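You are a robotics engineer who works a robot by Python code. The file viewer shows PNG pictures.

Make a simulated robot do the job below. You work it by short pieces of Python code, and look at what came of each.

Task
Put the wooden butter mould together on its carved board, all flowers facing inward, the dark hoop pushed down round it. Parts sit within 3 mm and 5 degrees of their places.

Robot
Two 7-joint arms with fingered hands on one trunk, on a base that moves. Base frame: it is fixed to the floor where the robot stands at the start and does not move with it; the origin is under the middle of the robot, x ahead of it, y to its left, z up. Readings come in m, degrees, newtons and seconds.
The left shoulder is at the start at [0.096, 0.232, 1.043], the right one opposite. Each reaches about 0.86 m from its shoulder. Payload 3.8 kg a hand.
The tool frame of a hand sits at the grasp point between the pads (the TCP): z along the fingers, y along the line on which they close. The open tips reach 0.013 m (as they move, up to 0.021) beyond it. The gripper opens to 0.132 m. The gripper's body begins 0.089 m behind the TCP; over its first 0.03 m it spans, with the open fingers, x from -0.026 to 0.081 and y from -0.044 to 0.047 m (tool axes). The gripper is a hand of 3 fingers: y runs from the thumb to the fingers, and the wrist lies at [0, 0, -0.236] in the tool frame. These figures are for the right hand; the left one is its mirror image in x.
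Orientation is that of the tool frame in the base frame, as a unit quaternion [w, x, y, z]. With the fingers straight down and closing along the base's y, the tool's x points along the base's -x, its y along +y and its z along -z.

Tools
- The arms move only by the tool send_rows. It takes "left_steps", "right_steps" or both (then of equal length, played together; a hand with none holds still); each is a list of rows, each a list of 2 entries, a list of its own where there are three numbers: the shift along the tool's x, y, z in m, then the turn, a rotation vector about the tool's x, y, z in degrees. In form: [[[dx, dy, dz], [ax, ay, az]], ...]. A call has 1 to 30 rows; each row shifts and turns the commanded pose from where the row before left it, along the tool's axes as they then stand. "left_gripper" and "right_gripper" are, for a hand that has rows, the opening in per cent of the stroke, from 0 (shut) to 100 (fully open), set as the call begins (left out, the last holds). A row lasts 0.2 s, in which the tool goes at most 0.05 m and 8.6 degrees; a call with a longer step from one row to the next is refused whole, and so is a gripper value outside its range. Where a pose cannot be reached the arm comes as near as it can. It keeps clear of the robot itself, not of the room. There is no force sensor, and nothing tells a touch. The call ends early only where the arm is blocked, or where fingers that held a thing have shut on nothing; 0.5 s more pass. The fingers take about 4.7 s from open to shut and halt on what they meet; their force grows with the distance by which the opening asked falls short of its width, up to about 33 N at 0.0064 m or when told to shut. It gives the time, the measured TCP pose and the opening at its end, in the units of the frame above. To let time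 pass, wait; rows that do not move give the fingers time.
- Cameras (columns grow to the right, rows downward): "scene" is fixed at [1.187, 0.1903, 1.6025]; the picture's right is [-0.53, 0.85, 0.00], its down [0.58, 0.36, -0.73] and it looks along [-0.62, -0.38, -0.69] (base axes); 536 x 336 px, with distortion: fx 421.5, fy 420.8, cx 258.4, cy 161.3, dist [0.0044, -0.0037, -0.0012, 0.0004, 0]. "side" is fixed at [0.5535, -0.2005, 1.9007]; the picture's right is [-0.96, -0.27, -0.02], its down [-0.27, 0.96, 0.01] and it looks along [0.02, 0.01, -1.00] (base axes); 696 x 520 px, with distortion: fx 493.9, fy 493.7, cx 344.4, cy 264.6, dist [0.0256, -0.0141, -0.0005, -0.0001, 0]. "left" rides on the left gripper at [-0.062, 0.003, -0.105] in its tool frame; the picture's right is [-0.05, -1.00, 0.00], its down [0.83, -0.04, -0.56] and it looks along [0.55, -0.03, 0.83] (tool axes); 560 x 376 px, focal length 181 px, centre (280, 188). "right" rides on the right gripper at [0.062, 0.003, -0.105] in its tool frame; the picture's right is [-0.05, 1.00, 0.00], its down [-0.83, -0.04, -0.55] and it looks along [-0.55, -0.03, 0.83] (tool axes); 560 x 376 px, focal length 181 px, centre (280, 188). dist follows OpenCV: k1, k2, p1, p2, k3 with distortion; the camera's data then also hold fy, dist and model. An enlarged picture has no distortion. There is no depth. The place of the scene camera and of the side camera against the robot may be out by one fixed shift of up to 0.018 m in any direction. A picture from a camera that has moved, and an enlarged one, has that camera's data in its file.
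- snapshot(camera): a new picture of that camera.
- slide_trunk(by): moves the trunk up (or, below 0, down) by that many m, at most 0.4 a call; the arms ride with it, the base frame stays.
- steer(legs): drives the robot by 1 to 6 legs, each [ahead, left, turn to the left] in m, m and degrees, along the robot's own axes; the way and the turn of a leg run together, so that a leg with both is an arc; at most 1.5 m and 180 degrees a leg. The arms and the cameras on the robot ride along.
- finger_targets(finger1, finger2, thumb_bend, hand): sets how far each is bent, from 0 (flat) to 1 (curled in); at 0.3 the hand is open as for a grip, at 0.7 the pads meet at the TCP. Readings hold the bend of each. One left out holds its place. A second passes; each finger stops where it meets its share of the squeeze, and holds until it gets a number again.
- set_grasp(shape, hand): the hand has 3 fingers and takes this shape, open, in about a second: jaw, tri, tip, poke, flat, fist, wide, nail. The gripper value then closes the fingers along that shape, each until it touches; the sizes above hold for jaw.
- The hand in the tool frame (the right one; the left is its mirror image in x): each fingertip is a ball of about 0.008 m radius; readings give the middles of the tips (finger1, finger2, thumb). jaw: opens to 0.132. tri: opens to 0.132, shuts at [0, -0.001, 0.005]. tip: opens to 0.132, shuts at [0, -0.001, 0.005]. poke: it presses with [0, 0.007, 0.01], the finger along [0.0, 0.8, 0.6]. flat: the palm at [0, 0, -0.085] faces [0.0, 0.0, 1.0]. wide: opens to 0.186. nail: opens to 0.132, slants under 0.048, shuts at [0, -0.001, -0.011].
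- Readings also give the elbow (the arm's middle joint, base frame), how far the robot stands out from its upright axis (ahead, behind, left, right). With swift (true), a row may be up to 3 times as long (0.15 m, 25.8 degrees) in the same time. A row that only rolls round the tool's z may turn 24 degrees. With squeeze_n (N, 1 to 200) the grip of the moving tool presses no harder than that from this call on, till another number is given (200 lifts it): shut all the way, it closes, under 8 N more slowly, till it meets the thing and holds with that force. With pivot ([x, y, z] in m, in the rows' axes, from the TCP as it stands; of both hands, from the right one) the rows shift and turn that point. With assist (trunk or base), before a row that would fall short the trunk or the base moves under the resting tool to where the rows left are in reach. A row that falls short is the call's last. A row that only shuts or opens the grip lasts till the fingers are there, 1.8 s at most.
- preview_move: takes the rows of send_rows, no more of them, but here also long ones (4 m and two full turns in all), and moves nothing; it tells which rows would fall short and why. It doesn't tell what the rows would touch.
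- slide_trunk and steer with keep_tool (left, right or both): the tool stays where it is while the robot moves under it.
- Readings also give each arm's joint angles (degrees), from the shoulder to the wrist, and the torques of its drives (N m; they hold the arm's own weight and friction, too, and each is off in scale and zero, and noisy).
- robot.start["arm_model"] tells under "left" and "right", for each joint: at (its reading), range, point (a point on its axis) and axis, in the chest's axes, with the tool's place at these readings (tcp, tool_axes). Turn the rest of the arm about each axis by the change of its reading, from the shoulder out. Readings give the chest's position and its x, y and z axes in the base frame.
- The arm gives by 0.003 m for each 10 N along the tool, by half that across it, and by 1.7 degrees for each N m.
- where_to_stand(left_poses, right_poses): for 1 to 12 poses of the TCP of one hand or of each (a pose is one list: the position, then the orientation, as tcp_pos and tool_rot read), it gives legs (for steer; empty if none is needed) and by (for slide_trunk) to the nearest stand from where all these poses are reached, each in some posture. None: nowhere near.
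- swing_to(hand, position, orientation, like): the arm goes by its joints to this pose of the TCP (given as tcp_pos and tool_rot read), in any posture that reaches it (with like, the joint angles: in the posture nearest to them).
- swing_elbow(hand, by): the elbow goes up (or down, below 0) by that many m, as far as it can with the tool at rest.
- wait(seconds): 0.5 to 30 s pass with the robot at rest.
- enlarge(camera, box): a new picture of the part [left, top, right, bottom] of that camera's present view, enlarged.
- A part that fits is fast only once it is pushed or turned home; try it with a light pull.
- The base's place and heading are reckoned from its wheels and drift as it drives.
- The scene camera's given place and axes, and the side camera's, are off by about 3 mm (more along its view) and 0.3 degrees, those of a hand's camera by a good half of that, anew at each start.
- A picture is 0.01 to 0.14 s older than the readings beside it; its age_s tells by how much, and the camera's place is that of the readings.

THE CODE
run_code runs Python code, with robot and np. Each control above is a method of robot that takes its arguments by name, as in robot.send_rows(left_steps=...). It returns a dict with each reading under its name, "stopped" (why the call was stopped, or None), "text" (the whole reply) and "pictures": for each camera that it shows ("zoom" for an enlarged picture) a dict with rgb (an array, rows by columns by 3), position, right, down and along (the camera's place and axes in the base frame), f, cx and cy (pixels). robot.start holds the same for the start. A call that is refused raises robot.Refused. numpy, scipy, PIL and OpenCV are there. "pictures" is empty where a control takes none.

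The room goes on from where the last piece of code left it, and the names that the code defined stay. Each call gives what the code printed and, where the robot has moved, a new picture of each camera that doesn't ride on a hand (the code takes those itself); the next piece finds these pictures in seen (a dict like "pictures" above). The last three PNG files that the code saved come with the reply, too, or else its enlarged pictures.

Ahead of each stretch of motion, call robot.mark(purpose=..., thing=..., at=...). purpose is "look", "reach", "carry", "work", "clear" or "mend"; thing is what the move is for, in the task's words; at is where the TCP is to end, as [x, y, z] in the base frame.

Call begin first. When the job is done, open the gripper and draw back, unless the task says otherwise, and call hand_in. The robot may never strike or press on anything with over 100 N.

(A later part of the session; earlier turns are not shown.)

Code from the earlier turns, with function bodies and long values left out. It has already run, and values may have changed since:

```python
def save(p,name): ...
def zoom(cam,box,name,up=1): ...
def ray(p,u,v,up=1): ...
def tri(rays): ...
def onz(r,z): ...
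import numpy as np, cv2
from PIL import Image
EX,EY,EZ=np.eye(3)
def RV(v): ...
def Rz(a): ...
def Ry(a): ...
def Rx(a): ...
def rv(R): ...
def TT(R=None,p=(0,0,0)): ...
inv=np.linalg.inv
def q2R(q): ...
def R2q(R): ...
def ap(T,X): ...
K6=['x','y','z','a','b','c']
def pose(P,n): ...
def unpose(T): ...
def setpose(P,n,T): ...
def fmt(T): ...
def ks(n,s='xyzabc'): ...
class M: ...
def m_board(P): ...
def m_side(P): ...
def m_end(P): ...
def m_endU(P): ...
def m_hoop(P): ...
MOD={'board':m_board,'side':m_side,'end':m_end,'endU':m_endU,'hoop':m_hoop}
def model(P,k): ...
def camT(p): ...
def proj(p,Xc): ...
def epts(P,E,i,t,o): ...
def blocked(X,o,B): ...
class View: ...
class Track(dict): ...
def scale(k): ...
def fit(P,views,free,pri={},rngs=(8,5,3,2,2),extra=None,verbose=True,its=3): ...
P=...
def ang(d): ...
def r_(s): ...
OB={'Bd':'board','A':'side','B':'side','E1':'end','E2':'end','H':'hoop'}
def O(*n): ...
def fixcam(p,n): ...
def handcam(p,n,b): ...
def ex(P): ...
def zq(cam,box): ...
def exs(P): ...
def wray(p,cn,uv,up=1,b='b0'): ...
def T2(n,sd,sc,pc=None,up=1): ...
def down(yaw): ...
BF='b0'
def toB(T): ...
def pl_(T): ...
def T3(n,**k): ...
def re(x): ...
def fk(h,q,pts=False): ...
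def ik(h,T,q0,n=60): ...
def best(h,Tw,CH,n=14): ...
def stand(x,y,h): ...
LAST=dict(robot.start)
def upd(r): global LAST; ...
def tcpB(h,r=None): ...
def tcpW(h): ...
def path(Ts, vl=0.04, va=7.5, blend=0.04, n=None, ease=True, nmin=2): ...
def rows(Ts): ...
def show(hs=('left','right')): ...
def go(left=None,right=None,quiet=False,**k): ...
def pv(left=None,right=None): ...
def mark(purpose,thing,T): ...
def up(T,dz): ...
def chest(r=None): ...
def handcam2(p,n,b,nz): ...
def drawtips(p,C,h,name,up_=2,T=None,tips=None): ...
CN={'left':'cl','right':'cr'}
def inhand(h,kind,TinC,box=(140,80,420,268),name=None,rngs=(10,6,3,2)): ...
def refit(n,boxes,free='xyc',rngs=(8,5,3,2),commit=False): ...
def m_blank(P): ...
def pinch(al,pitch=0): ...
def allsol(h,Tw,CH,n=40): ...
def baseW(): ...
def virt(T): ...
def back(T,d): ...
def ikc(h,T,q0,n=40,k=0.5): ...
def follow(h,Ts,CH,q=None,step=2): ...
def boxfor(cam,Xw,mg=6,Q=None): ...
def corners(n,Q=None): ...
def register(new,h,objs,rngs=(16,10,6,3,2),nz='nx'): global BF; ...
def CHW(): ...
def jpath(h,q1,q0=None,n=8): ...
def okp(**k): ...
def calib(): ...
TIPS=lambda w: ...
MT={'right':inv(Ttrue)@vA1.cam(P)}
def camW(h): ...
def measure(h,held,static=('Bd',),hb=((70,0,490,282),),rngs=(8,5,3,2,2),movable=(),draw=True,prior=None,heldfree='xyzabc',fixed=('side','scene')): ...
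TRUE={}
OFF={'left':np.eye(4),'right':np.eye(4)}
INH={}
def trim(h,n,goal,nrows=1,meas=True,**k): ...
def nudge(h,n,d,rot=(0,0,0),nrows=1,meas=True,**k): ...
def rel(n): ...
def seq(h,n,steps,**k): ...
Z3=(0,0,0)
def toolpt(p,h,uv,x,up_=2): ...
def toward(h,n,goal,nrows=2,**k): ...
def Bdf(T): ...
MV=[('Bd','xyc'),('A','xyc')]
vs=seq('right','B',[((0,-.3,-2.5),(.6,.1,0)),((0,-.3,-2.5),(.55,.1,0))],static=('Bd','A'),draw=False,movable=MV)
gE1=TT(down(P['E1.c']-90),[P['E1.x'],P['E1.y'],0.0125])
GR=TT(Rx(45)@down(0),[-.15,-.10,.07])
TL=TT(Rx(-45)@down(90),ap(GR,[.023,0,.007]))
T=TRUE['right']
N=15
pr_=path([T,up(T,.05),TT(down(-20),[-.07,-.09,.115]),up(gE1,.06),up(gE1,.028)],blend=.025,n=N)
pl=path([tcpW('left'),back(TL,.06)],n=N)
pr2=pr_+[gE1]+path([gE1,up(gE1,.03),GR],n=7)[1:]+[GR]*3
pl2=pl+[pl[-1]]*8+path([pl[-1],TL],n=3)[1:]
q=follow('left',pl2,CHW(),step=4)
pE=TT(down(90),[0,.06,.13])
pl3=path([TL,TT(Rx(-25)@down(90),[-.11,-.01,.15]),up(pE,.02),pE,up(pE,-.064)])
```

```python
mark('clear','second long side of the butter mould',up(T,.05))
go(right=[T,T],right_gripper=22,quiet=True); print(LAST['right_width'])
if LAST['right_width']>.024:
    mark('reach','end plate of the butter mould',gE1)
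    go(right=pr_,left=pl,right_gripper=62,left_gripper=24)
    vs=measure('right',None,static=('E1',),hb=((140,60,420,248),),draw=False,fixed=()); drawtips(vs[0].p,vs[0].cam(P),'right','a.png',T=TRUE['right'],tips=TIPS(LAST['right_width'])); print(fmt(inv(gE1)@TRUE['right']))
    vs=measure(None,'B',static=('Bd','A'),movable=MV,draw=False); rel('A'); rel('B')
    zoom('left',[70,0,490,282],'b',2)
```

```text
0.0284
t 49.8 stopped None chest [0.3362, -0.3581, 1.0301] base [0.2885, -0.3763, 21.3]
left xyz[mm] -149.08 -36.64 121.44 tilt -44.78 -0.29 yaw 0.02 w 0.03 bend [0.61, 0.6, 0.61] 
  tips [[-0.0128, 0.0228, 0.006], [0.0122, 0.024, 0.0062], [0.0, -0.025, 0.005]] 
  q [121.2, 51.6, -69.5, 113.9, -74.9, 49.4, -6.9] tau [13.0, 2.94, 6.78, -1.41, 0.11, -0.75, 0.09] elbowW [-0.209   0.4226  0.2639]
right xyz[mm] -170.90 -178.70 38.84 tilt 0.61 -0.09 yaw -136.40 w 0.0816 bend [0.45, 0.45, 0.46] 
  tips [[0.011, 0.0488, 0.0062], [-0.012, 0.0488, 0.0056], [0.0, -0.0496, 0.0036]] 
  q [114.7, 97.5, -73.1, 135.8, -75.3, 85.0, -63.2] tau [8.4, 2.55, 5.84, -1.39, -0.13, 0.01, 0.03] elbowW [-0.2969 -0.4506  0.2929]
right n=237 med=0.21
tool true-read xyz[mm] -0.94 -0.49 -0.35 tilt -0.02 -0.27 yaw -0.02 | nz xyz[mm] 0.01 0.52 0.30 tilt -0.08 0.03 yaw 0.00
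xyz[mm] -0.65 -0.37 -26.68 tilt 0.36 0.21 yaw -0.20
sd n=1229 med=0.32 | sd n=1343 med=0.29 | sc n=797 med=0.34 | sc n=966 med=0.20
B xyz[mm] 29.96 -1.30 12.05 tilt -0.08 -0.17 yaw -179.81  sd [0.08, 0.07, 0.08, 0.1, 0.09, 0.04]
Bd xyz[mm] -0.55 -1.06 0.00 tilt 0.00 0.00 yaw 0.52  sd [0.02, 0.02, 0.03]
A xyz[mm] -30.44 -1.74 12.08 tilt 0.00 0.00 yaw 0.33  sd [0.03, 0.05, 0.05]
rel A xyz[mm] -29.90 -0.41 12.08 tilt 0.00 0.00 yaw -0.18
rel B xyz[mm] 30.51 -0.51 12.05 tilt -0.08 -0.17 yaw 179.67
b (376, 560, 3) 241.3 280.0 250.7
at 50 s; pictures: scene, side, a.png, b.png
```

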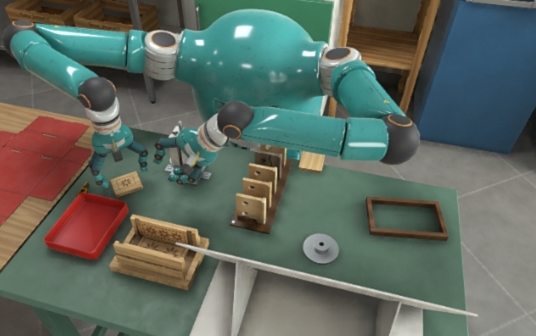

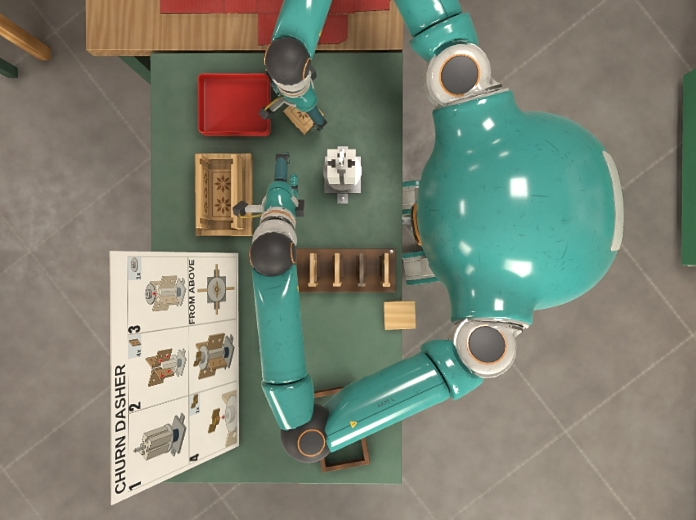

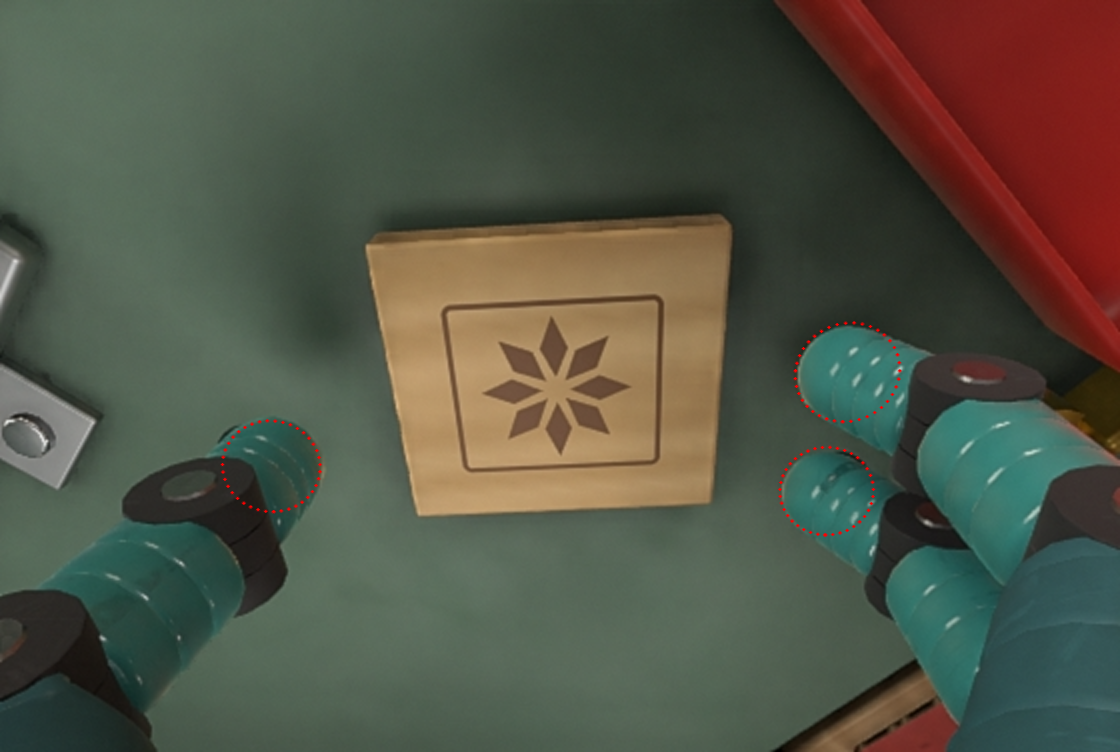

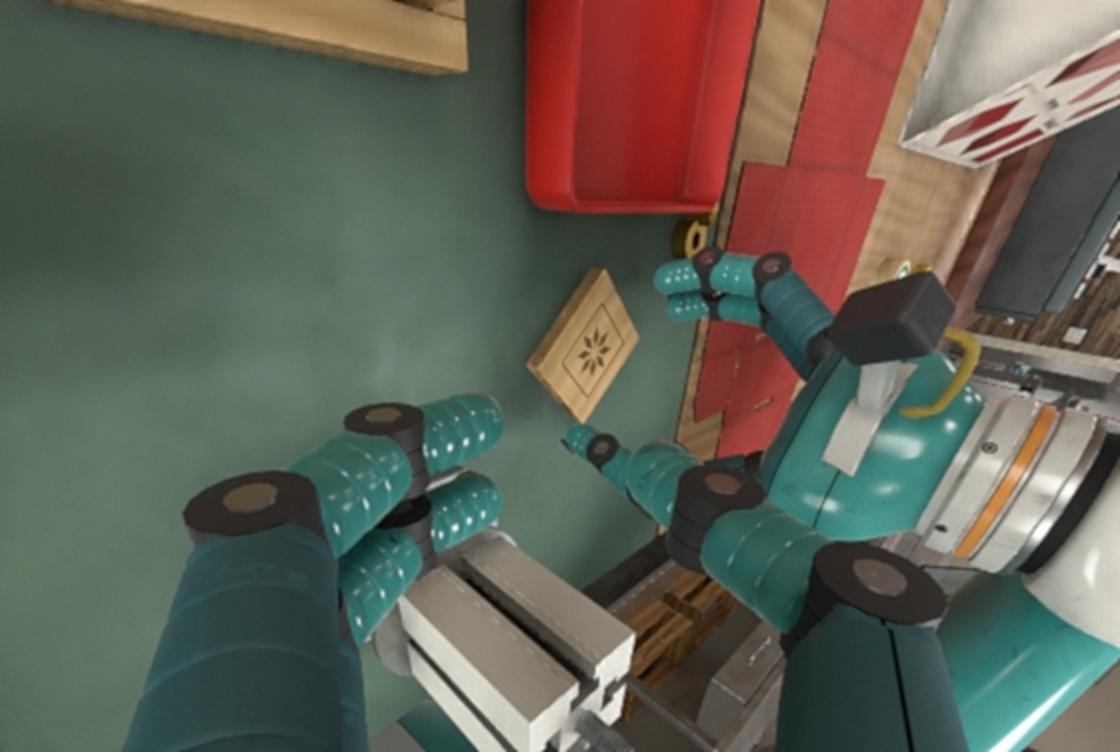

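```python
g=up(gE1,-.001)@TT(Rx(-.7))
go(right=path([TRUE['right'],g],n=4))
go(right=[g]*3,right_gripper=46,squeeze_n=7)
vs=measure('right','E1',static=(),hb=((140,80,420,268),),draw=False); Image.fromarray(vs[-1].p['rgb']).resize((1120,752),Image.LANCZOS).save('a.png'); print(fmt(inv(gE1)@TRUE['right']))
zoom('left',[240,85,340,152],'b',2)
```

```text
t 51.0 stopped None chest [0.3361, -0.358, 1.0301] base [0.2885, -0.3763, 21.3]
right xyz[mm] -170.38 -179.78 12.54 tilt -0.50 -0.36 yaw -136.97 w 0.0817 bend [0.45, 0.45, 0.46] 
  tips [[0.011, 0.0488, 0.0062], [-0.012, 0.0488, 0.0056], [0.0, -0.0496, 0.0036]] 
  q [111.3, 96.0, -74.7, 136.7, -80.3, 82.7, -61.1] tau [7.27, 3.32, 5.49, -1.09, -0.09, 0.02, 0.02] elbowW [-0.2892 -0.4515  0.2817]
t 52.6 stopped None chest [0.3361, -0.358, 1.03] base [0.2885, -0.3763, 21.3]
right xyz[mm] -170.34 -180.00 12.54 tilt -0.39 -0.33 yaw -136.97 w 0.0629 bend [0.52, 0.52, 0.5] 
  tips [[0.0112, 0.0394, 0.005], [-0.0124, 0.0377, 0.0056], [-0.0001, -0.0416, 0.0035]] 
  q [111.2, 96.0, -74.7, 136.6, -80.3, 82.7, -61.2] tau [7.37, 2.69, 5.31, -0.83, -0.18, 0.0, 0.06] elbowW [-0.2901 -0.4492  0.2821]
sd n=137 med=0.21 | sc n=195 med=0.14 | right n=230 med=0.18
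E1 xyz[mm] -171.79 -178.21 0.12 tilt 0.28 -0.11 yaw 43.05  sd [0.07, 0.07, 0.09, 0.21, 0.21, 0.14]
tool true-read xyz[mm] 0.23 -0.54 0.16 tilt 0.12 -0.19 yaw -0.10 | nz xyz[mm] -1.06 1.63 0.94 tilt -0.09 -0.03 yaw 0.00
in hand [-0.0168 -1.843  12.2382] [-179.4787   -0.1266    0.7594]
xyz[mm] 0.05 0.90 0.13 tilt -0.39 -0.22 yaw 0.29
b (376, 560, 3) 1013.5 224.0 577.2
at 53 s; pictures: scene, side, a.png, b.png
```

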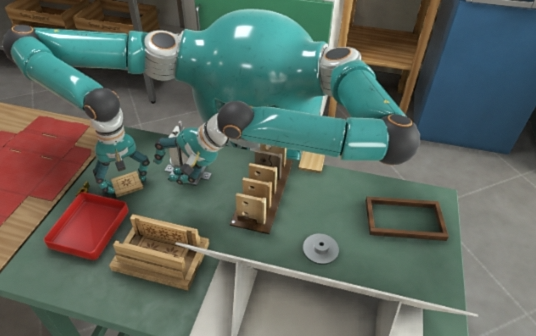

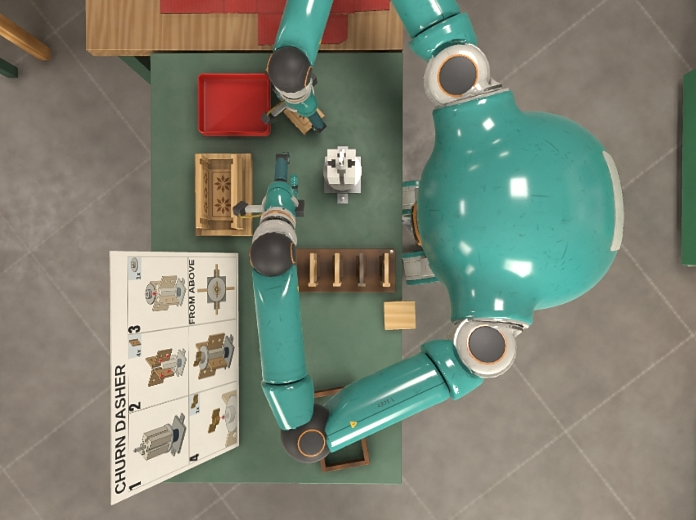

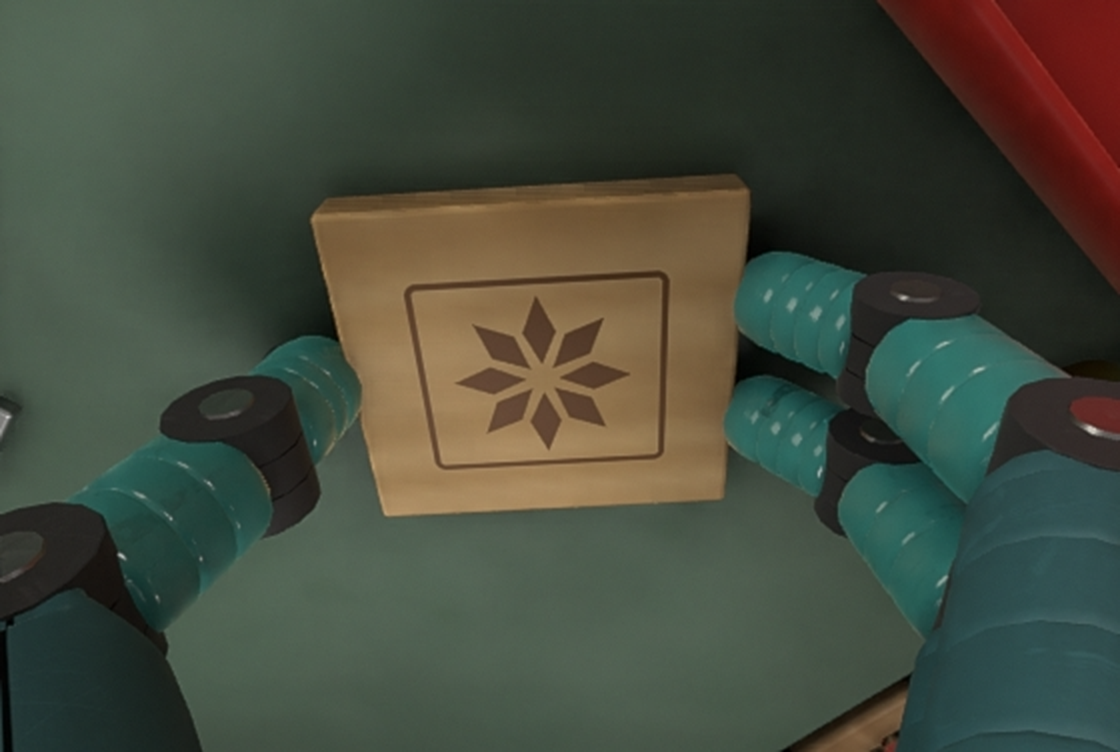

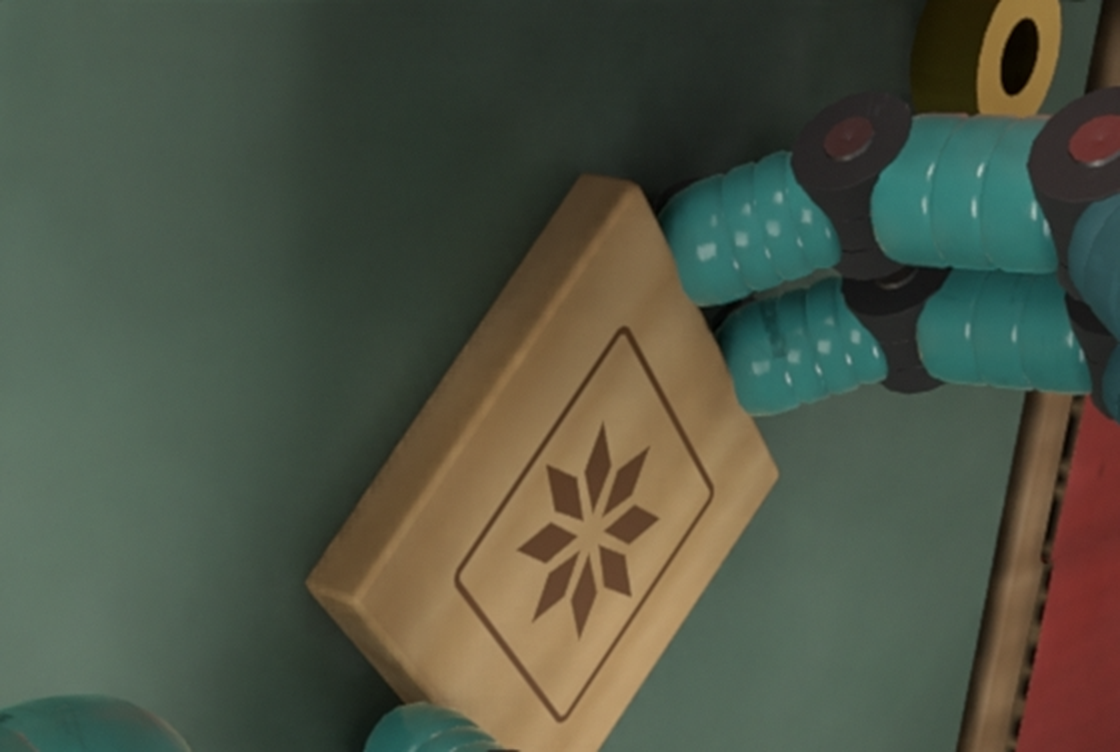

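```python
mark('carry','end plate of the butter mould',GR)
T=TRUE['right']; I0=INH['right'].copy()
go(right=[T,up(T,.006),up(T,.014),up(T,.022)],quiet=True)
Ic=inhand('right','end',inv(MT['right'])@I0); d=unpose(inv(I0)@MT['right']@Ic)
if np.abs(d[:3]).max()<.0008 and np.abs(d[3:]).max()<1.5 and LAST['right_width']>.061:
    pa=path([up(T,.021),GR],va=7.5)
    if okp(right=pa):
        go(right=pa)
        Ic=inhand('right','end',inv(MT['right'])@I0)
        setpose(P,'E1',tcpW('right')@MT['right']@Ic)
        vs=measure('right','E1',static=(),hb=((140,80,420,268),),draw=False)
        vs=measure('left','E1',static=(),hb=((140,80,420,268),))
        print('plate in left',fmt(INH['left']))
```

```text
inhand n=230 med=0.16
change in hand xyz[mm] 0.02 -0.03 0.05 tilt 0.21 0.00 yaw -0.06
11 every row is in reach
t 56.1 stopped None chest [0.3363, -0.358, 1.03] base [0.2885, -0.3763, 21.3]
right xyz[mm] -147.70 -99.73 70.54 tilt 44.90 -0.68 yaw -89.88 w 0.0623 bend [0.52, 0.52, 0.5] 
  tips [[0.0112, 0.0394, 0.005], [-0.0124, 0.0377, 0.0056], [-0.0001, -0.0416, 0.0035]] 
  q [102.1, 108.7, -73.6, 129.6, -43.1, 46.5, -147.2] tau [6.38, 4.66, 6.1, -0.88, 0.35, -0.44, 0.03] elbowW [-0.3571 -0.4774  0.2924]
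inhand n=230 med=0.15
change in hand xyz[mm] -0.04 -0.02 0.04 tilt 0.24 -0.00 yaw -0.05
sd n=182 med=0.11 | sc n=90 med=0.25 | right n=230 med=0.25
E1 xyz[mm] -149.93 -91.60 60.67 tilt 44.84 0.13 yaw 90.46  sd [0.07, 0.07, 0.19, 0.1, 0.17, 0.15]
tool true-read xyz[mm] -0.98 -0.53 0.39 tilt 0.13 -0.15 yaw -0.13 | nz xyz[mm] -0.59 -0.29 0.46 tilt -0.07 -0.02 yaw 0.04
in hand [-0.1761 -1.8231 12.3251] [-179.401    -0.1543    0.1443]
sd n=183 med=0.13 | sc n=90 med=0.24 | left n=56 med=0.50
E1 xyz[mm] -149.93 -91.61 60.65 tilt 44.79 0.08 yaw 90.42  sd [0.07, 0.07, 0.2, 0.11, 0.18, 0.22]
tool true-read xyz[mm] 0.61 -0.92 -1.36 tilt -0.01 -0.04 yaw -0.04 | nz xyz[mm] 1.41 -0.14 0.40 tilt 0.00 0.10 yaw 0.01
in hand [ 0.5665  4.8665 83.2785] [ 69.8027  69.2035 -69.2292]
plate in left xyz[mm] 0.57 4.87 83.28 tilt 90.28 -0.48 yaw -90.11
at 56 s; pictures: scene, side, m_sd.png, m_sc.png, m_left.png
```

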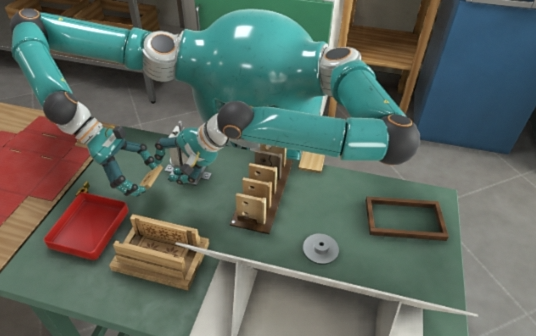

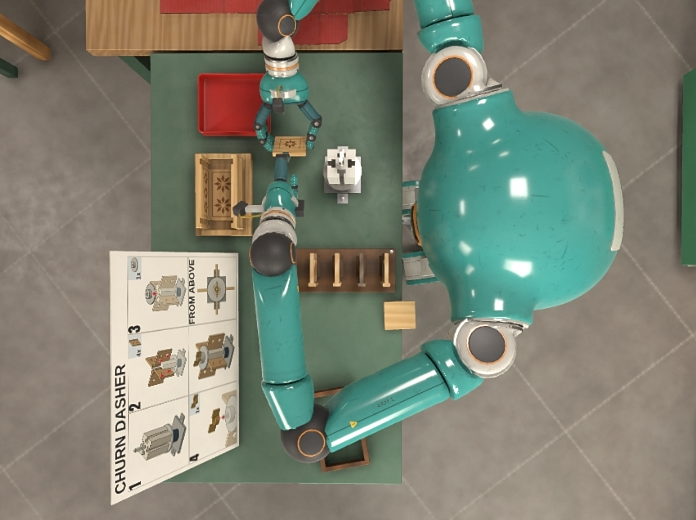

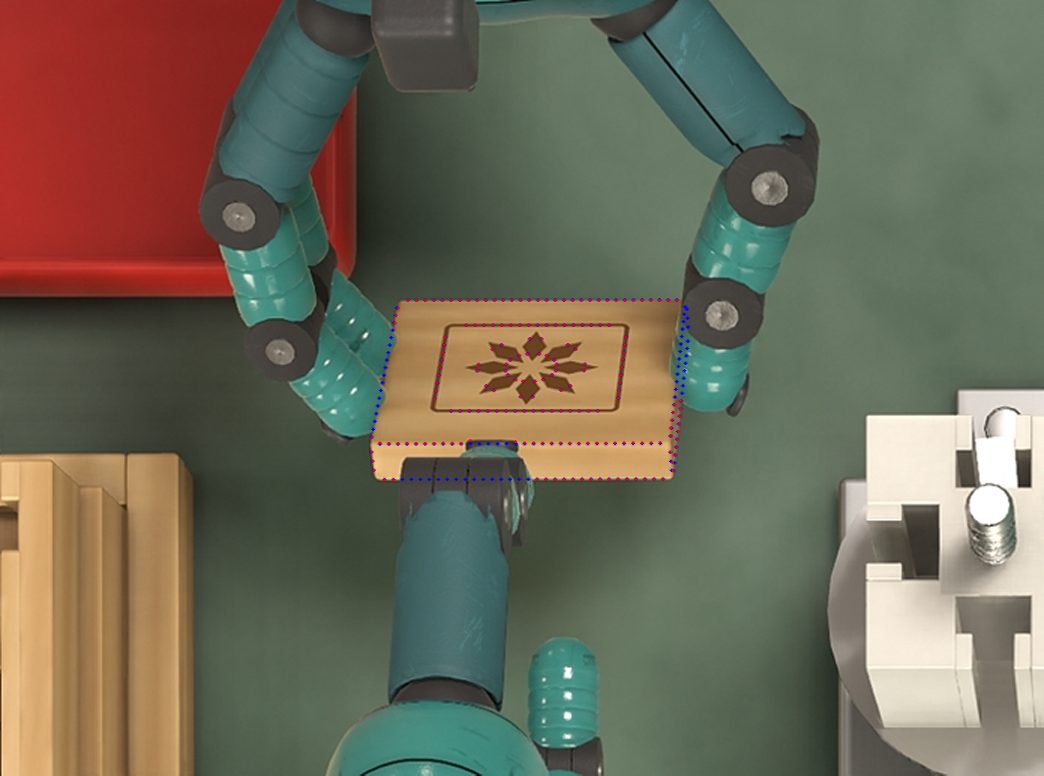

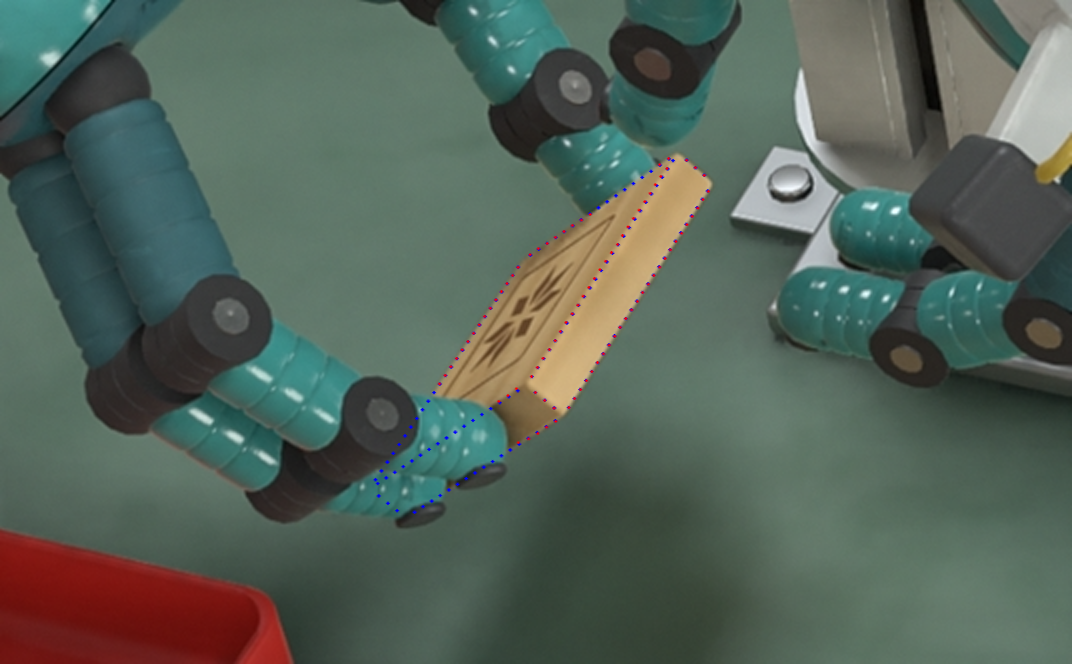

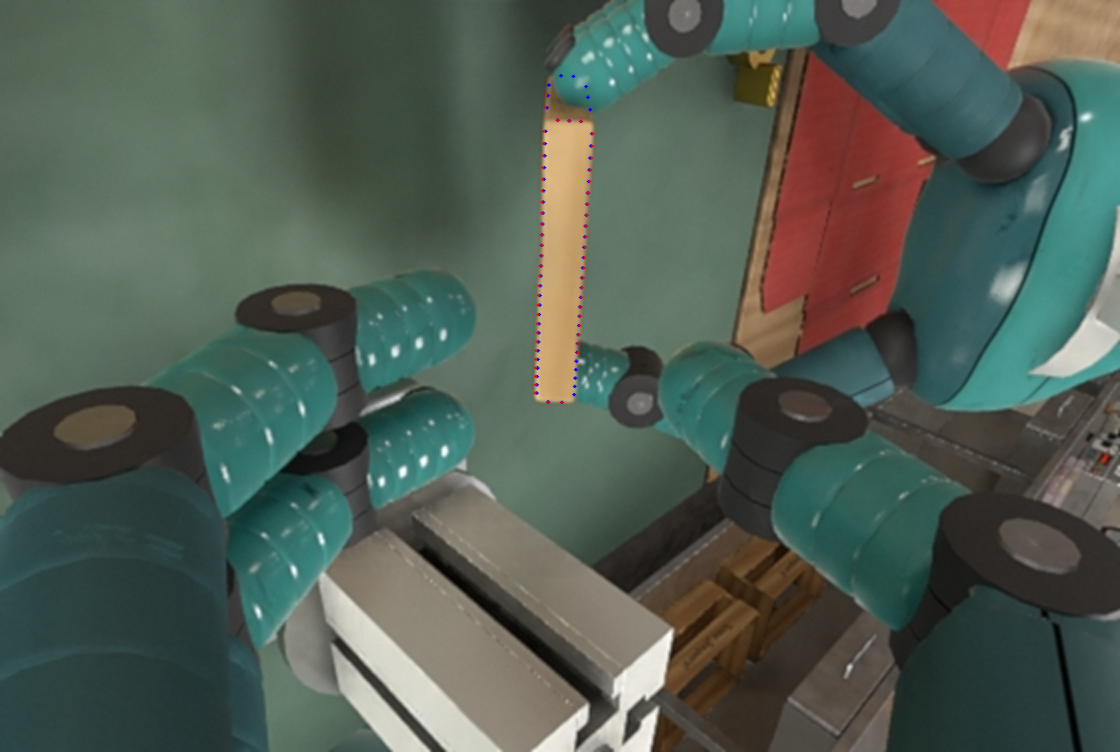

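```python
T=TRUE['left']; tg=T@TT(None,[.0005,-.0008,.061])
pa=path([T,tg],n=4)
if okp(left=pa):
    mark('reach','end plate of the butter mould',tg)
    go(left=pa)
    vs=measure('left','E1',static=(),hb=((140,80,420,268),),draw=False); print('plate in left',fmt(INH['left']),LAST['right_width'])
    drawtips(vs[-1].p,vs[-1].cam(P),'left','a.png',T=TRUE['left'],tips=TIPS(LAST['left_width']))
```

```text
4 every row is in reach
t 57.3 stopped None chest [0.3362, -0.358, 1.03] base [0.2885, -0.3763, 21.3]
left xyz[mm] -148.72 -81.04 79.04 tilt -44.92 -0.11 yaw -0.08 w 0.03 bend [0.61, 0.6, 0.61] 
  tips [[-0.0128, 0.0228, 0.006], [0.0122, 0.024, 0.0062], [0.0, -0.025, 0.005]] 
  q [120.0, 43.4, -73.9, 110.5, -83.2, 45.3, -2.4] tau [14.08, 2.96, 6.87, -0.77, 0.02, -0.79, 0.19] elbowW [-0.1917  0.3832  0.2415]
sd n=113 med=0.16 | sc n=92 med=0.19 | left n=68 med=0.36
E1 xyz[mm] -150.24 -91.60 60.82 tilt 44.80 0.23 yaw 90.27  sd [0.09, 0.09, 0.2, 0.13, 0.17, 0.26]
tool true-read xyz[mm] 1.24 -1.23 -2.01 tilt -0.03 -0.01 yaw -0.00 | nz xyz[mm] 0.94 -0.07 0.75 tilt 0.01 0.05 yaw 0.02
in hand [ 0.3306  6.601  22.3741] [ 69.7962  69.3035 -69.3211]
plate in left xyz[mm] 0.33 6.60 22.37 tilt 90.32 -0.52 yaw -90.26 0.0623
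at 57 s; pictures: scene, side, a.png
```

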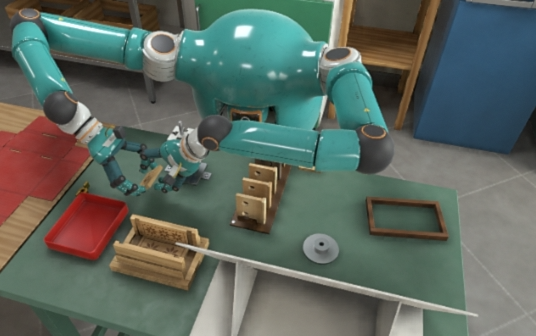

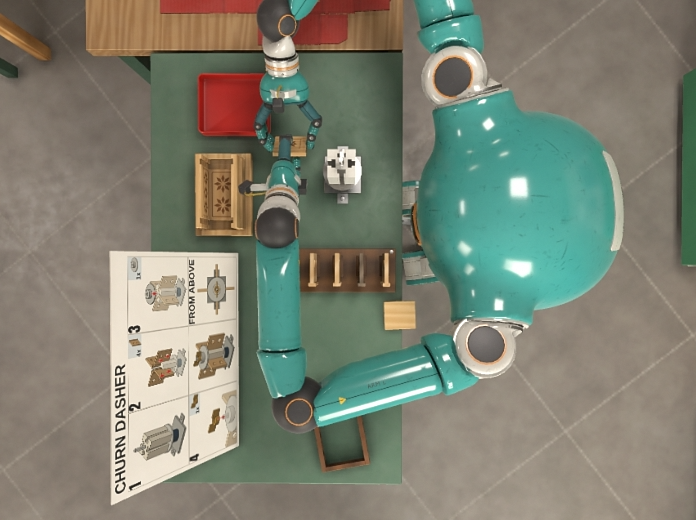

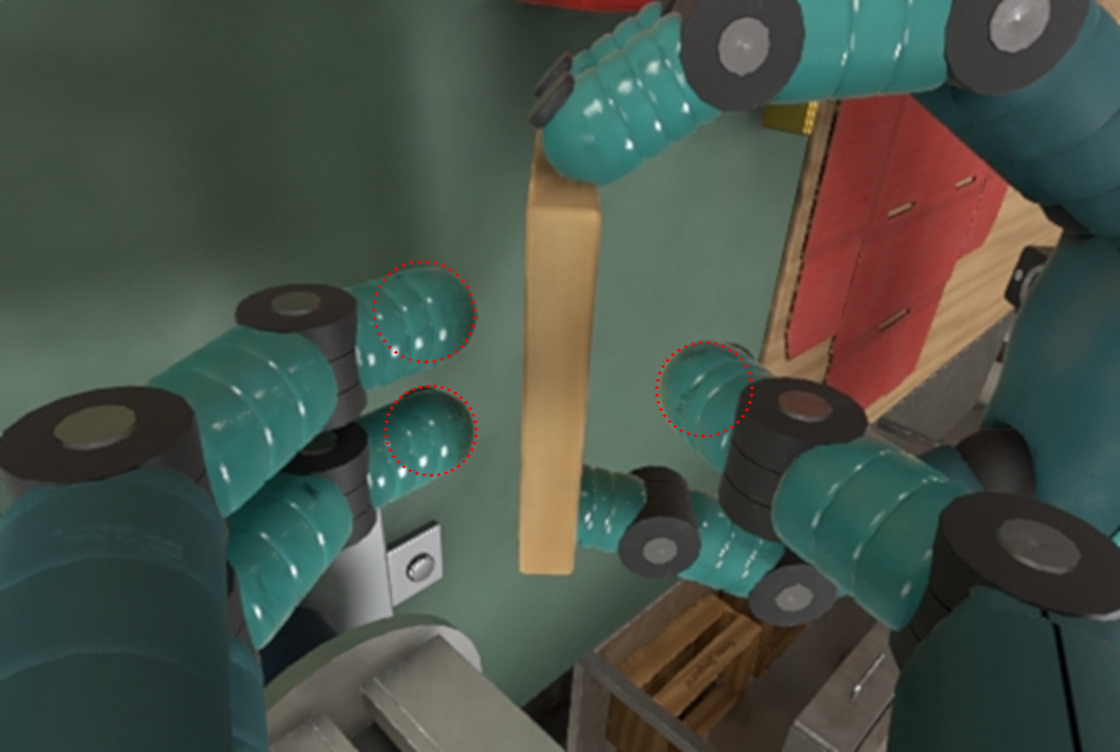

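```python
T=TRUE['left']; t2=T@TT(None,[0,.0006,0])
go(left=[T,t2,t2,t2,t2],left_gripper=0,squeeze_n=12)
vs=measure('left','E1',static=(),hb=((140,80,420,268),),draw=False); print('plate in left',fmt(INH['left']),LAST['right_width'])
Image.fromarray(vs[-1].p['rgb']).save('a.png'); Image.fromarray(zq('right',[140,60,420,248])['rgb']).save('b.png')
```

```text
t 59.3 stopped None chest [0.3362, -0.358, 1.03] base [0.2885, -0.3763, 21.3]
left xyz[mm] -149.16 -81.12 79.64 tilt -44.80 -0.36 yaw -0.10 w 0.0057 bend [0.68, 0.68, 0.68] 
  tips [[-0.0118, 0.0117, 0.0054], [0.0118, 0.0109, 0.0051], [-0.0003, -0.0111, 0.004]] 
  q [119.9, 43.4, -73.9, 110.4, -83.1, 45.4, -2.6] tau [15.03, 2.5, 7.91, -0.94, 0.16, -1.13, 0.16] elbowW [-0.1905  0.3832  0.244 ]
sd n=126 med=0.17 | sc n=72 med=0.26 | left n=29 med=0.29
E1 xyz[mm] -150.31 -91.84 61.55 tilt 45.88 0.29 yaw 90.22  sd [0.1, 0.09, 0.23, 0.12, 0.2, 0.26]
tool true-read xyz[mm] -0.79 0.43 -2.38 tilt -0.02 0.04 yaw -0.08 | nz xyz[mm] 0.81 0.74 0.15 tilt -0.03 0.04 yaw -0.00
in hand [ 2.0546  4.7007 22.7609] [ 69.0113  68.7236 -70.0228]
plate in left xyz[mm] 2.05 4.70 22.76 tilt 89.33 -0.64 yaw -90.58 0.0623
at 59 s; pictures: scene, side, a.png, b.png
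```

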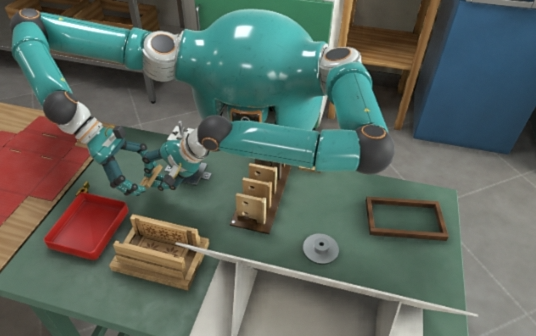

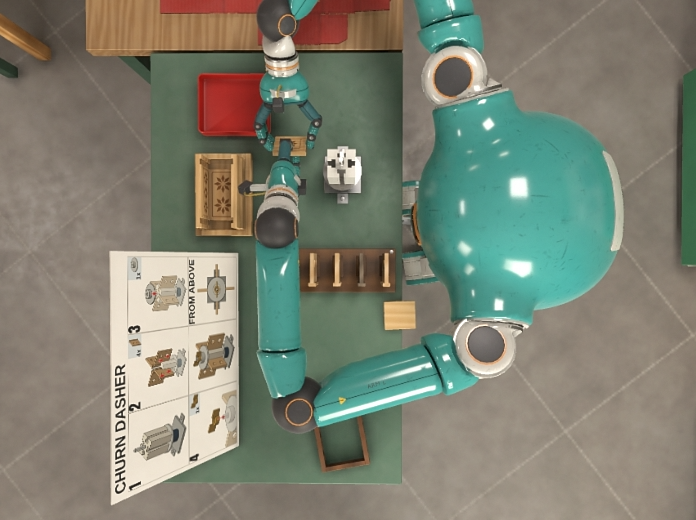

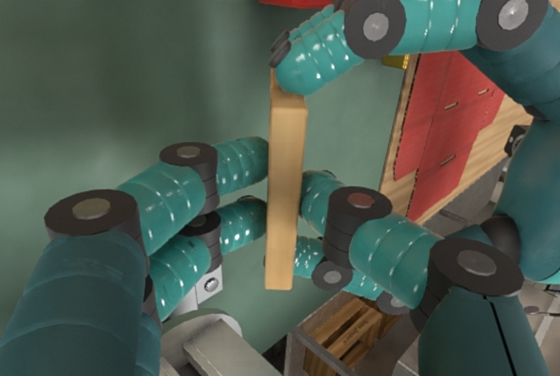

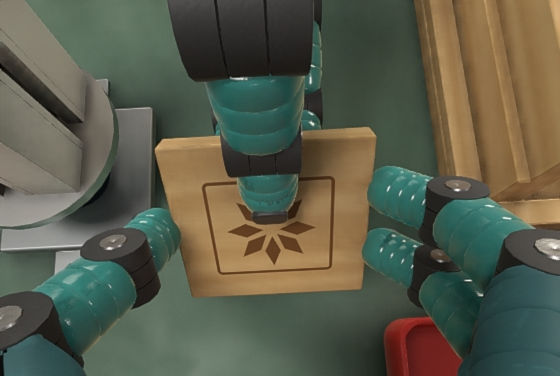

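```python
P['etU']=.0099; P['dzU']=.0002
def m_endU(P):
    m=M(); hx,hy,t=P['etU']/2,P['ew'],2*P['eh']
    m.rect(hx,hy,t,1); m.rect(hx,hy,0,-1); m.verts(hx,hy,0,t)
    m.flower(P,(hx+P['dzU'],0,t/2),EY,EZ,EX,P['efr']); m.frame((hx+P['dzU'],0,t/2),EZ,EY,EX,P['eqx'],P['eqy'])
    m.b=[[-hx,-hy,0,hx,hy,t]]; return m.done()
MOD['endU']=m_endU; OB['U1']='endU'; OB['U2']='endU'
XU=TT(np.array([EZ,-EY,EX]).T,[-P['eh'],0,.00495])
setpose(P,'U1',pose(P,'E1')@XU)
def slot(k):
    a=ap(pose(P,'A'),[-P['gd'],k*.06,.06]); b=ap(pose(P,'B'),[-P['gd'],-k*.06,.06]); c=(a+b)/2
    return TT(Rz(ang(b-a)-90*k),[c[0],c[1],.012]),np.linalg.norm(b-a)
sl,gap=slot(1); print(fmt(sl),gap)
T=TRUE['left']; I=inv(T)@pose(P,'U1'); Ii=inv(I); INH['left']=I
Tr=tcpW('right'); PARK=TT(Rz(-12)@Rx(58)@down(0),[-.165,-.175,.12])
pl=path([T,back(T,.02),TT(Rx(-22)@sl[:3,:3],[-.115,-.03,.095])@Ii,TT(None,[-.015,-.008,.095])@sl@Ii,up(sl,.085)@Ii,up(sl,.069)@Ii],vl=.03,blend=.015)
N=len(pl)-1; pr_=path([Tr,back(Tr,.04),PARK],n=6,blend=.02); pr_+= [pr_[-1]]*(N-6)
print(np.array([(t@I)[:3,3] for t in pl]).round(3).T)
if okp(left=pl,right=pr_):
    mark('clear','end plate of the butter mould',PARK)
    go(right=[Tr,Tr],right_gripper=64,quiet=True); print(LAST['right_width'],LAST['left_width'])
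    if LAST['right_width']>.078:
        mark('carry','end plate of the butter mould',sl@Ii)
        go(left=pl,right=pr_)
        setpose(P,'U1',tcpW('left')@OFF['left']@I)
        zoom('right',[0,0,560,376],'a',2); zoom('left',[140,60,420,248],'b',2); zoom('scene',[130,195,240,264],'c',2)
```

```text
xyz[mm] -0.60 58.52 12.00 tilt 0.00 0.00 yaw -89.53 0.0682909713131463
[[-0.15  -0.15  -0.142 -0.131 -0.12  -0.102 -0.079 -0.056 -0.033 -0.01  -0.001 -0.001]
 [-0.116 -0.106 -0.085 -0.063 -0.04  -0.02  -0.001  0.018  0.036  0.053  0.058  0.059]
 [ 0.043  0.054  0.066  0.077  0.089  0.096  0.098  0.101  0.104  0.103  0.089  0.081]]
11 every row is in reach
0.082 0.0056
t 63.4 stopped None chest [0.3362, -0.358, 1.0298] base [0.2885, -0.3763, 21.3]
left xyz[mm] 0.32 56.51 132.94 tilt -0.91 0.13 yaw -0.15 w 0.0056 bend [0.68, 0.68, 0.68] 
  tips [[-0.0118, 0.0117, 0.0054], [0.0118, 0.0109, 0.0051], [-0.0003, -0.0111, 0.004]] 
  q [138.1, 29.9, -81.4, 59.3, -71.7, 96.5, -35.2] tau [16.34, 4.9, 5.16, -1.75, 0.08, -0.18, 0.21] elbowW [-0.1934  0.2819  0.3235]
right xyz[mm] -163.26 -174.12 117.44 tilt 56.89 -11.92 yaw -101.62 w 0.0821 bend [0.45, 0.45, 0.45] 
  tips [[0.0125, 0.0506, 0.0052], [-0.0117, 0.0493, 0.0052], [0.0002, -0.051, 0.0034]] 
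  q [108.4, 129.6, -87.0, 130.1, -17.8, 47.7, -170.7] tau [2.89, 2.55, 5.82, -1.05, 0.44, -0.12, 0.05] elbowW [-0.4711 -0.4861  0.3133]
a (376, 560, 3) 181.0 280.0 188.0
b (376, 560, 3) 362.0 280.0 256.0
c (332, 536, 3) 2020.8 620.0 -161.9
at 63 s; pictures: scene, side, a.png, b.png, c.png
```

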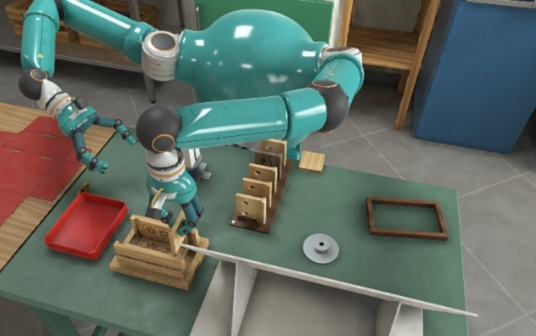

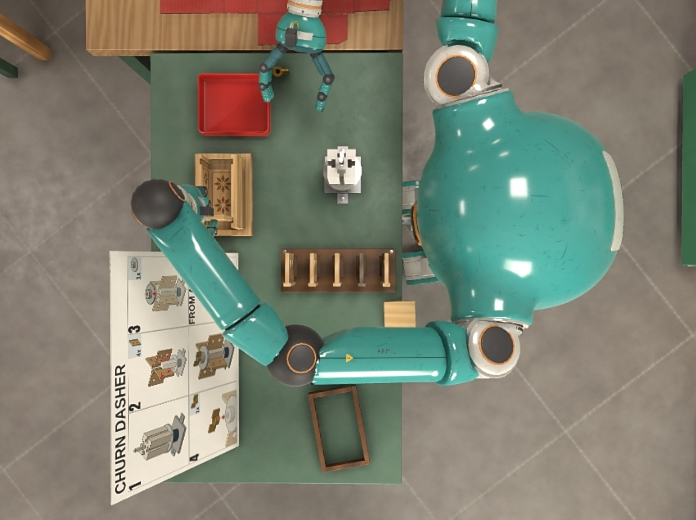

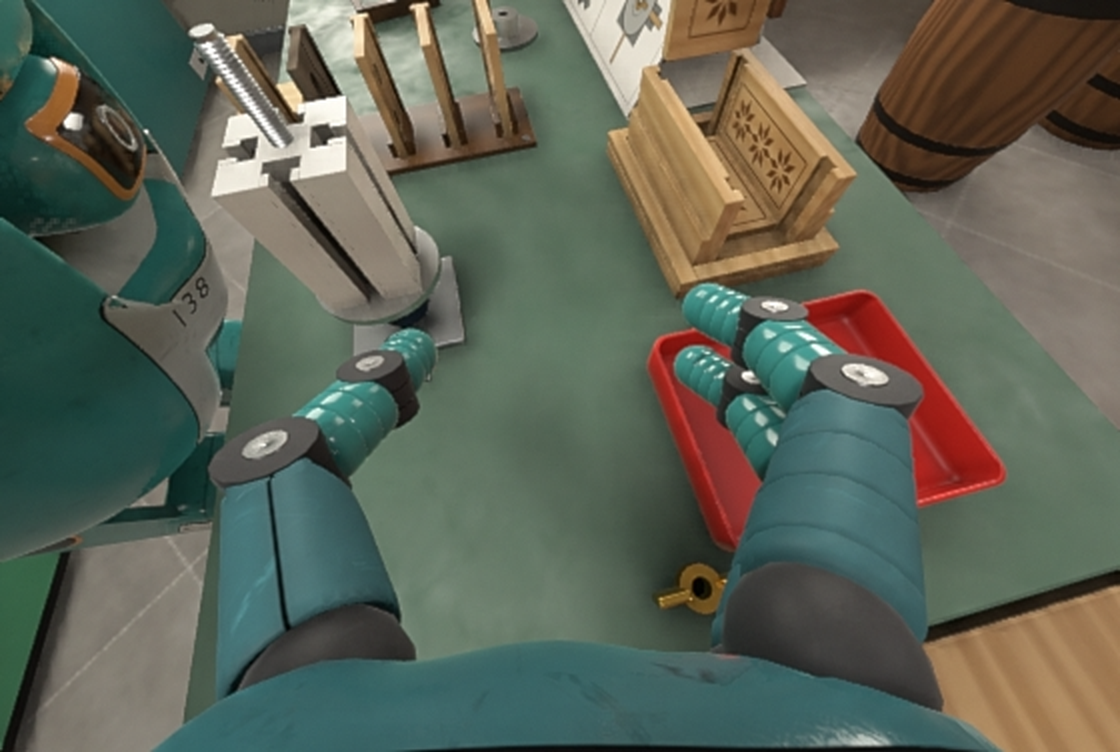

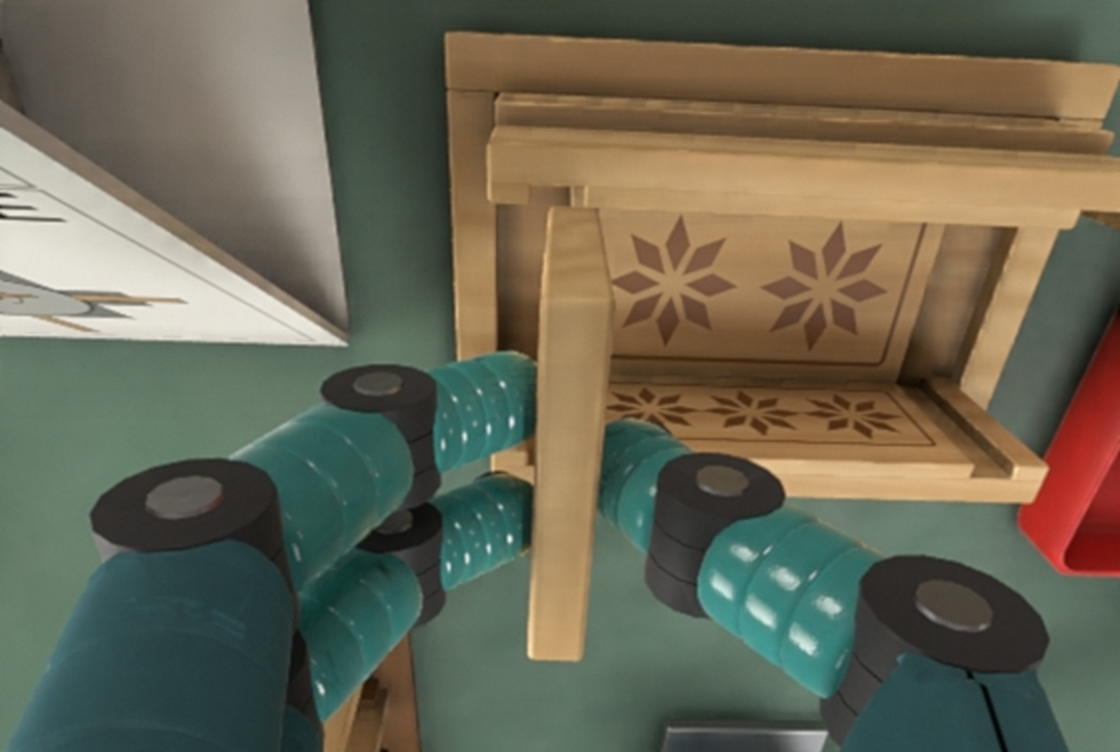

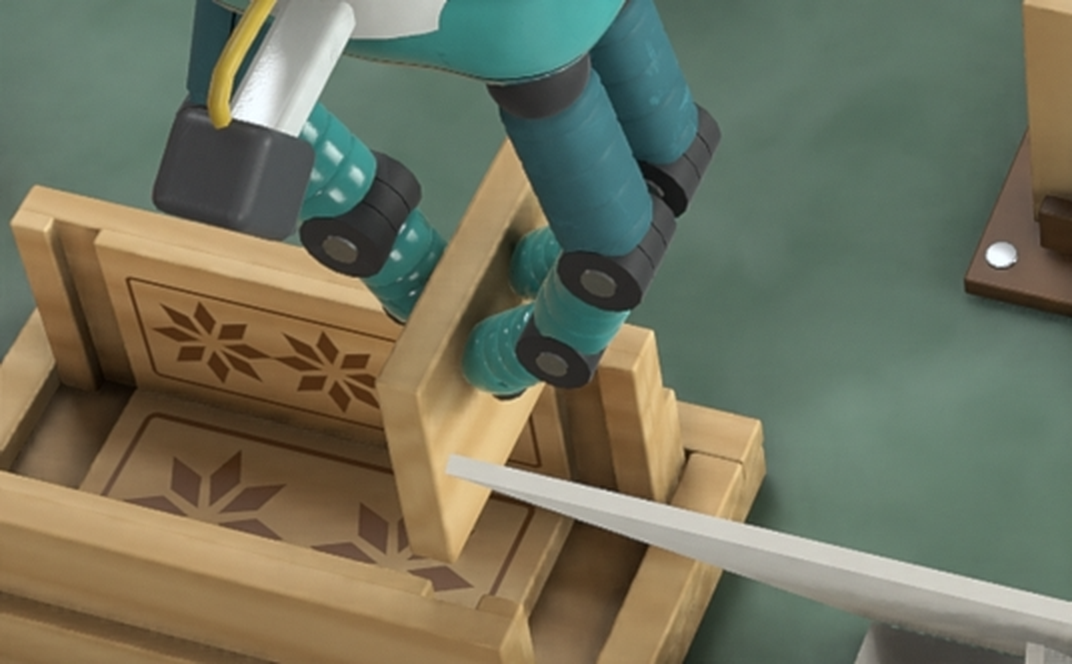

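```python
def measure(h,held,static=('Bd',),hb=((70,0,490,282),),rngs=(8,5,3,2,2),movable=(),draw=(),prior=None,heldfree='xyzabc',fixed=('side','scene'),ob=(),more=()):
    vs=[]; names=([held] if held else [])+list(static)
    for cam in fixed:
        cn={'side':'sd','scene':'sc'}[cam]
        bl=[boxfor(cam,corners(held),4)] if held else []
        if static: bl.append(boxfor(cam,np.vstack([corners(n) for n in static]),4))
        for b in bl:
            p=zq(cam,b); vs.append(View(p,fixcam(p,cn),O(*names),name=cn,w=1/len(bl)**.5))
    fr=(ks(held,heldfree) if held else [])+sum([ks(n,s_) for n,s_ in movable],[])+list(more); pr={}
    for n,s_ in movable:
        for k in s_: pr[n+'.'+k]=(P.get(n+'.'+k,0),.002 if k in 'xyz' else 2)
    if held:
        for k in heldfree: pr[held+'.'+k]=(P.get(held+'.'+k,0),.004 if k in 'xyz' else 4)
    if ob:
        o='left' if h=='right' else 'right'
        for b in ob:
            p=zq(o,b); vs.append(View(p,handcam2(p,CN[o],BF,'oz'),O(*names),name=o))
        for k in K6: P.setdefault('oz.'+k,0.); pr['oz.'+k]=(0,.001 if k in 'xyz' else .15)
        fr+=ks('oz')
    if h:
        for k in K6: P['nz.'+k]=0.; pr['nz.'+k]=(0,.001 if k in 'xyz' else .15)
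        for b in hb:
            p=zq(h,b); vs.append(View(p,handcam2(p,CN[h],BF,'nz'),O(*names),name=h))
        fr+=ks('nz')
    if prior: pr.update(prior)
    sd=fit(P,vs,fr,pr,rngs=rngs,its=2)
    for n in ([held] if held else [])+[m for m,_ in movable]: print(n,fmt(pose(P,n)),' sd',[round(float(sd[n+'.'+k]*(1000 if k in 'xyz' else 1)),2) for k in K6 if n+'.'+k in sd] if n==held else '')
    if h:
        TRUE[h]=vs[-1].cam(P)@inv(MT[h]); OFF[h]=inv(tcpW(h))@TRUE[h]; print('tool true-read',fmt(OFF[h]))
        if held: INH[h]=inv(TRUE[h])@pose(P,held); print('in hand',INH[h][:3,3]*1000,rv(INH[h]))
    done=set()
    for v_ in vs:
        if draw and v_.name in draw and v_.name not in done: v_.draw(P,'m_'+v_.name+'.png',1.5 if v_.name=='sd' else 2); done.add(v_.name)
    return vs
MV=[('Bd','xyc'),('A','xybc'),('B','xybc')]
KW=dict(static=('Bd','A','B'),movable=MV,hb=((150,55,450,256),),ob=((295,0,445,100),))
def serr(n,k):
    sl,gap=slot(k); D=pose(P,n); print('slot err',fmt(TT(D[:3,:3]@sl[:3,:3].T,D[:3,3]-sl[:3,3])),'gap %.2f'%(gap*1000))
vs=measure('left','U1',draw=('sd','right','left'),more=['etU','dzU'],rngs=(12,8,5,3,2,2),**KW); serr('U1',1); print(P['etU'],P['dzU'])
```

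```text
sd n=700 med=0.30 | sd n=1067 med=0.30 | sc n=708 med=0.26 | sc n=917 med=0.24 | right n=872 med=0.29 | left n=808 med=0.22
U1 xyz[mm] -1.52 55.94 82.73 tilt -1.61 0.86 yaw -90.26  sd [0.12, 0.08, 0.1, 0.13, 0.2, 0.11]
Bd xyz[mm] -0.56 -1.00 0.00 tilt 0.00 0.00 yaw 0.48  sd 
A xyz[mm] -30.33 -1.71 12.08 tilt 0.00 -0.15 yaw 0.33  sd 
B xyz[mm] 29.78 -1.38 12.05 tilt -0.08 -0.00 yaw -179.73  sd 
tool true-read xyz[mm] 0.19 0.52 -1.18 tilt -0.05 0.10 yaw 0.05
in hand [ 1.4504 -0.3548 51.396 ] [-127.2779  127.1512    1.5329]
slot err xyz[mm] -0.85 -2.56 70.73 tilt -1.61 0.86 yaw -0.64 gap 68.24
0.009334147987163647 0.0010278786572240678
at 63 s; pictures: m_sd.png, m_right.png, m_left.png
```

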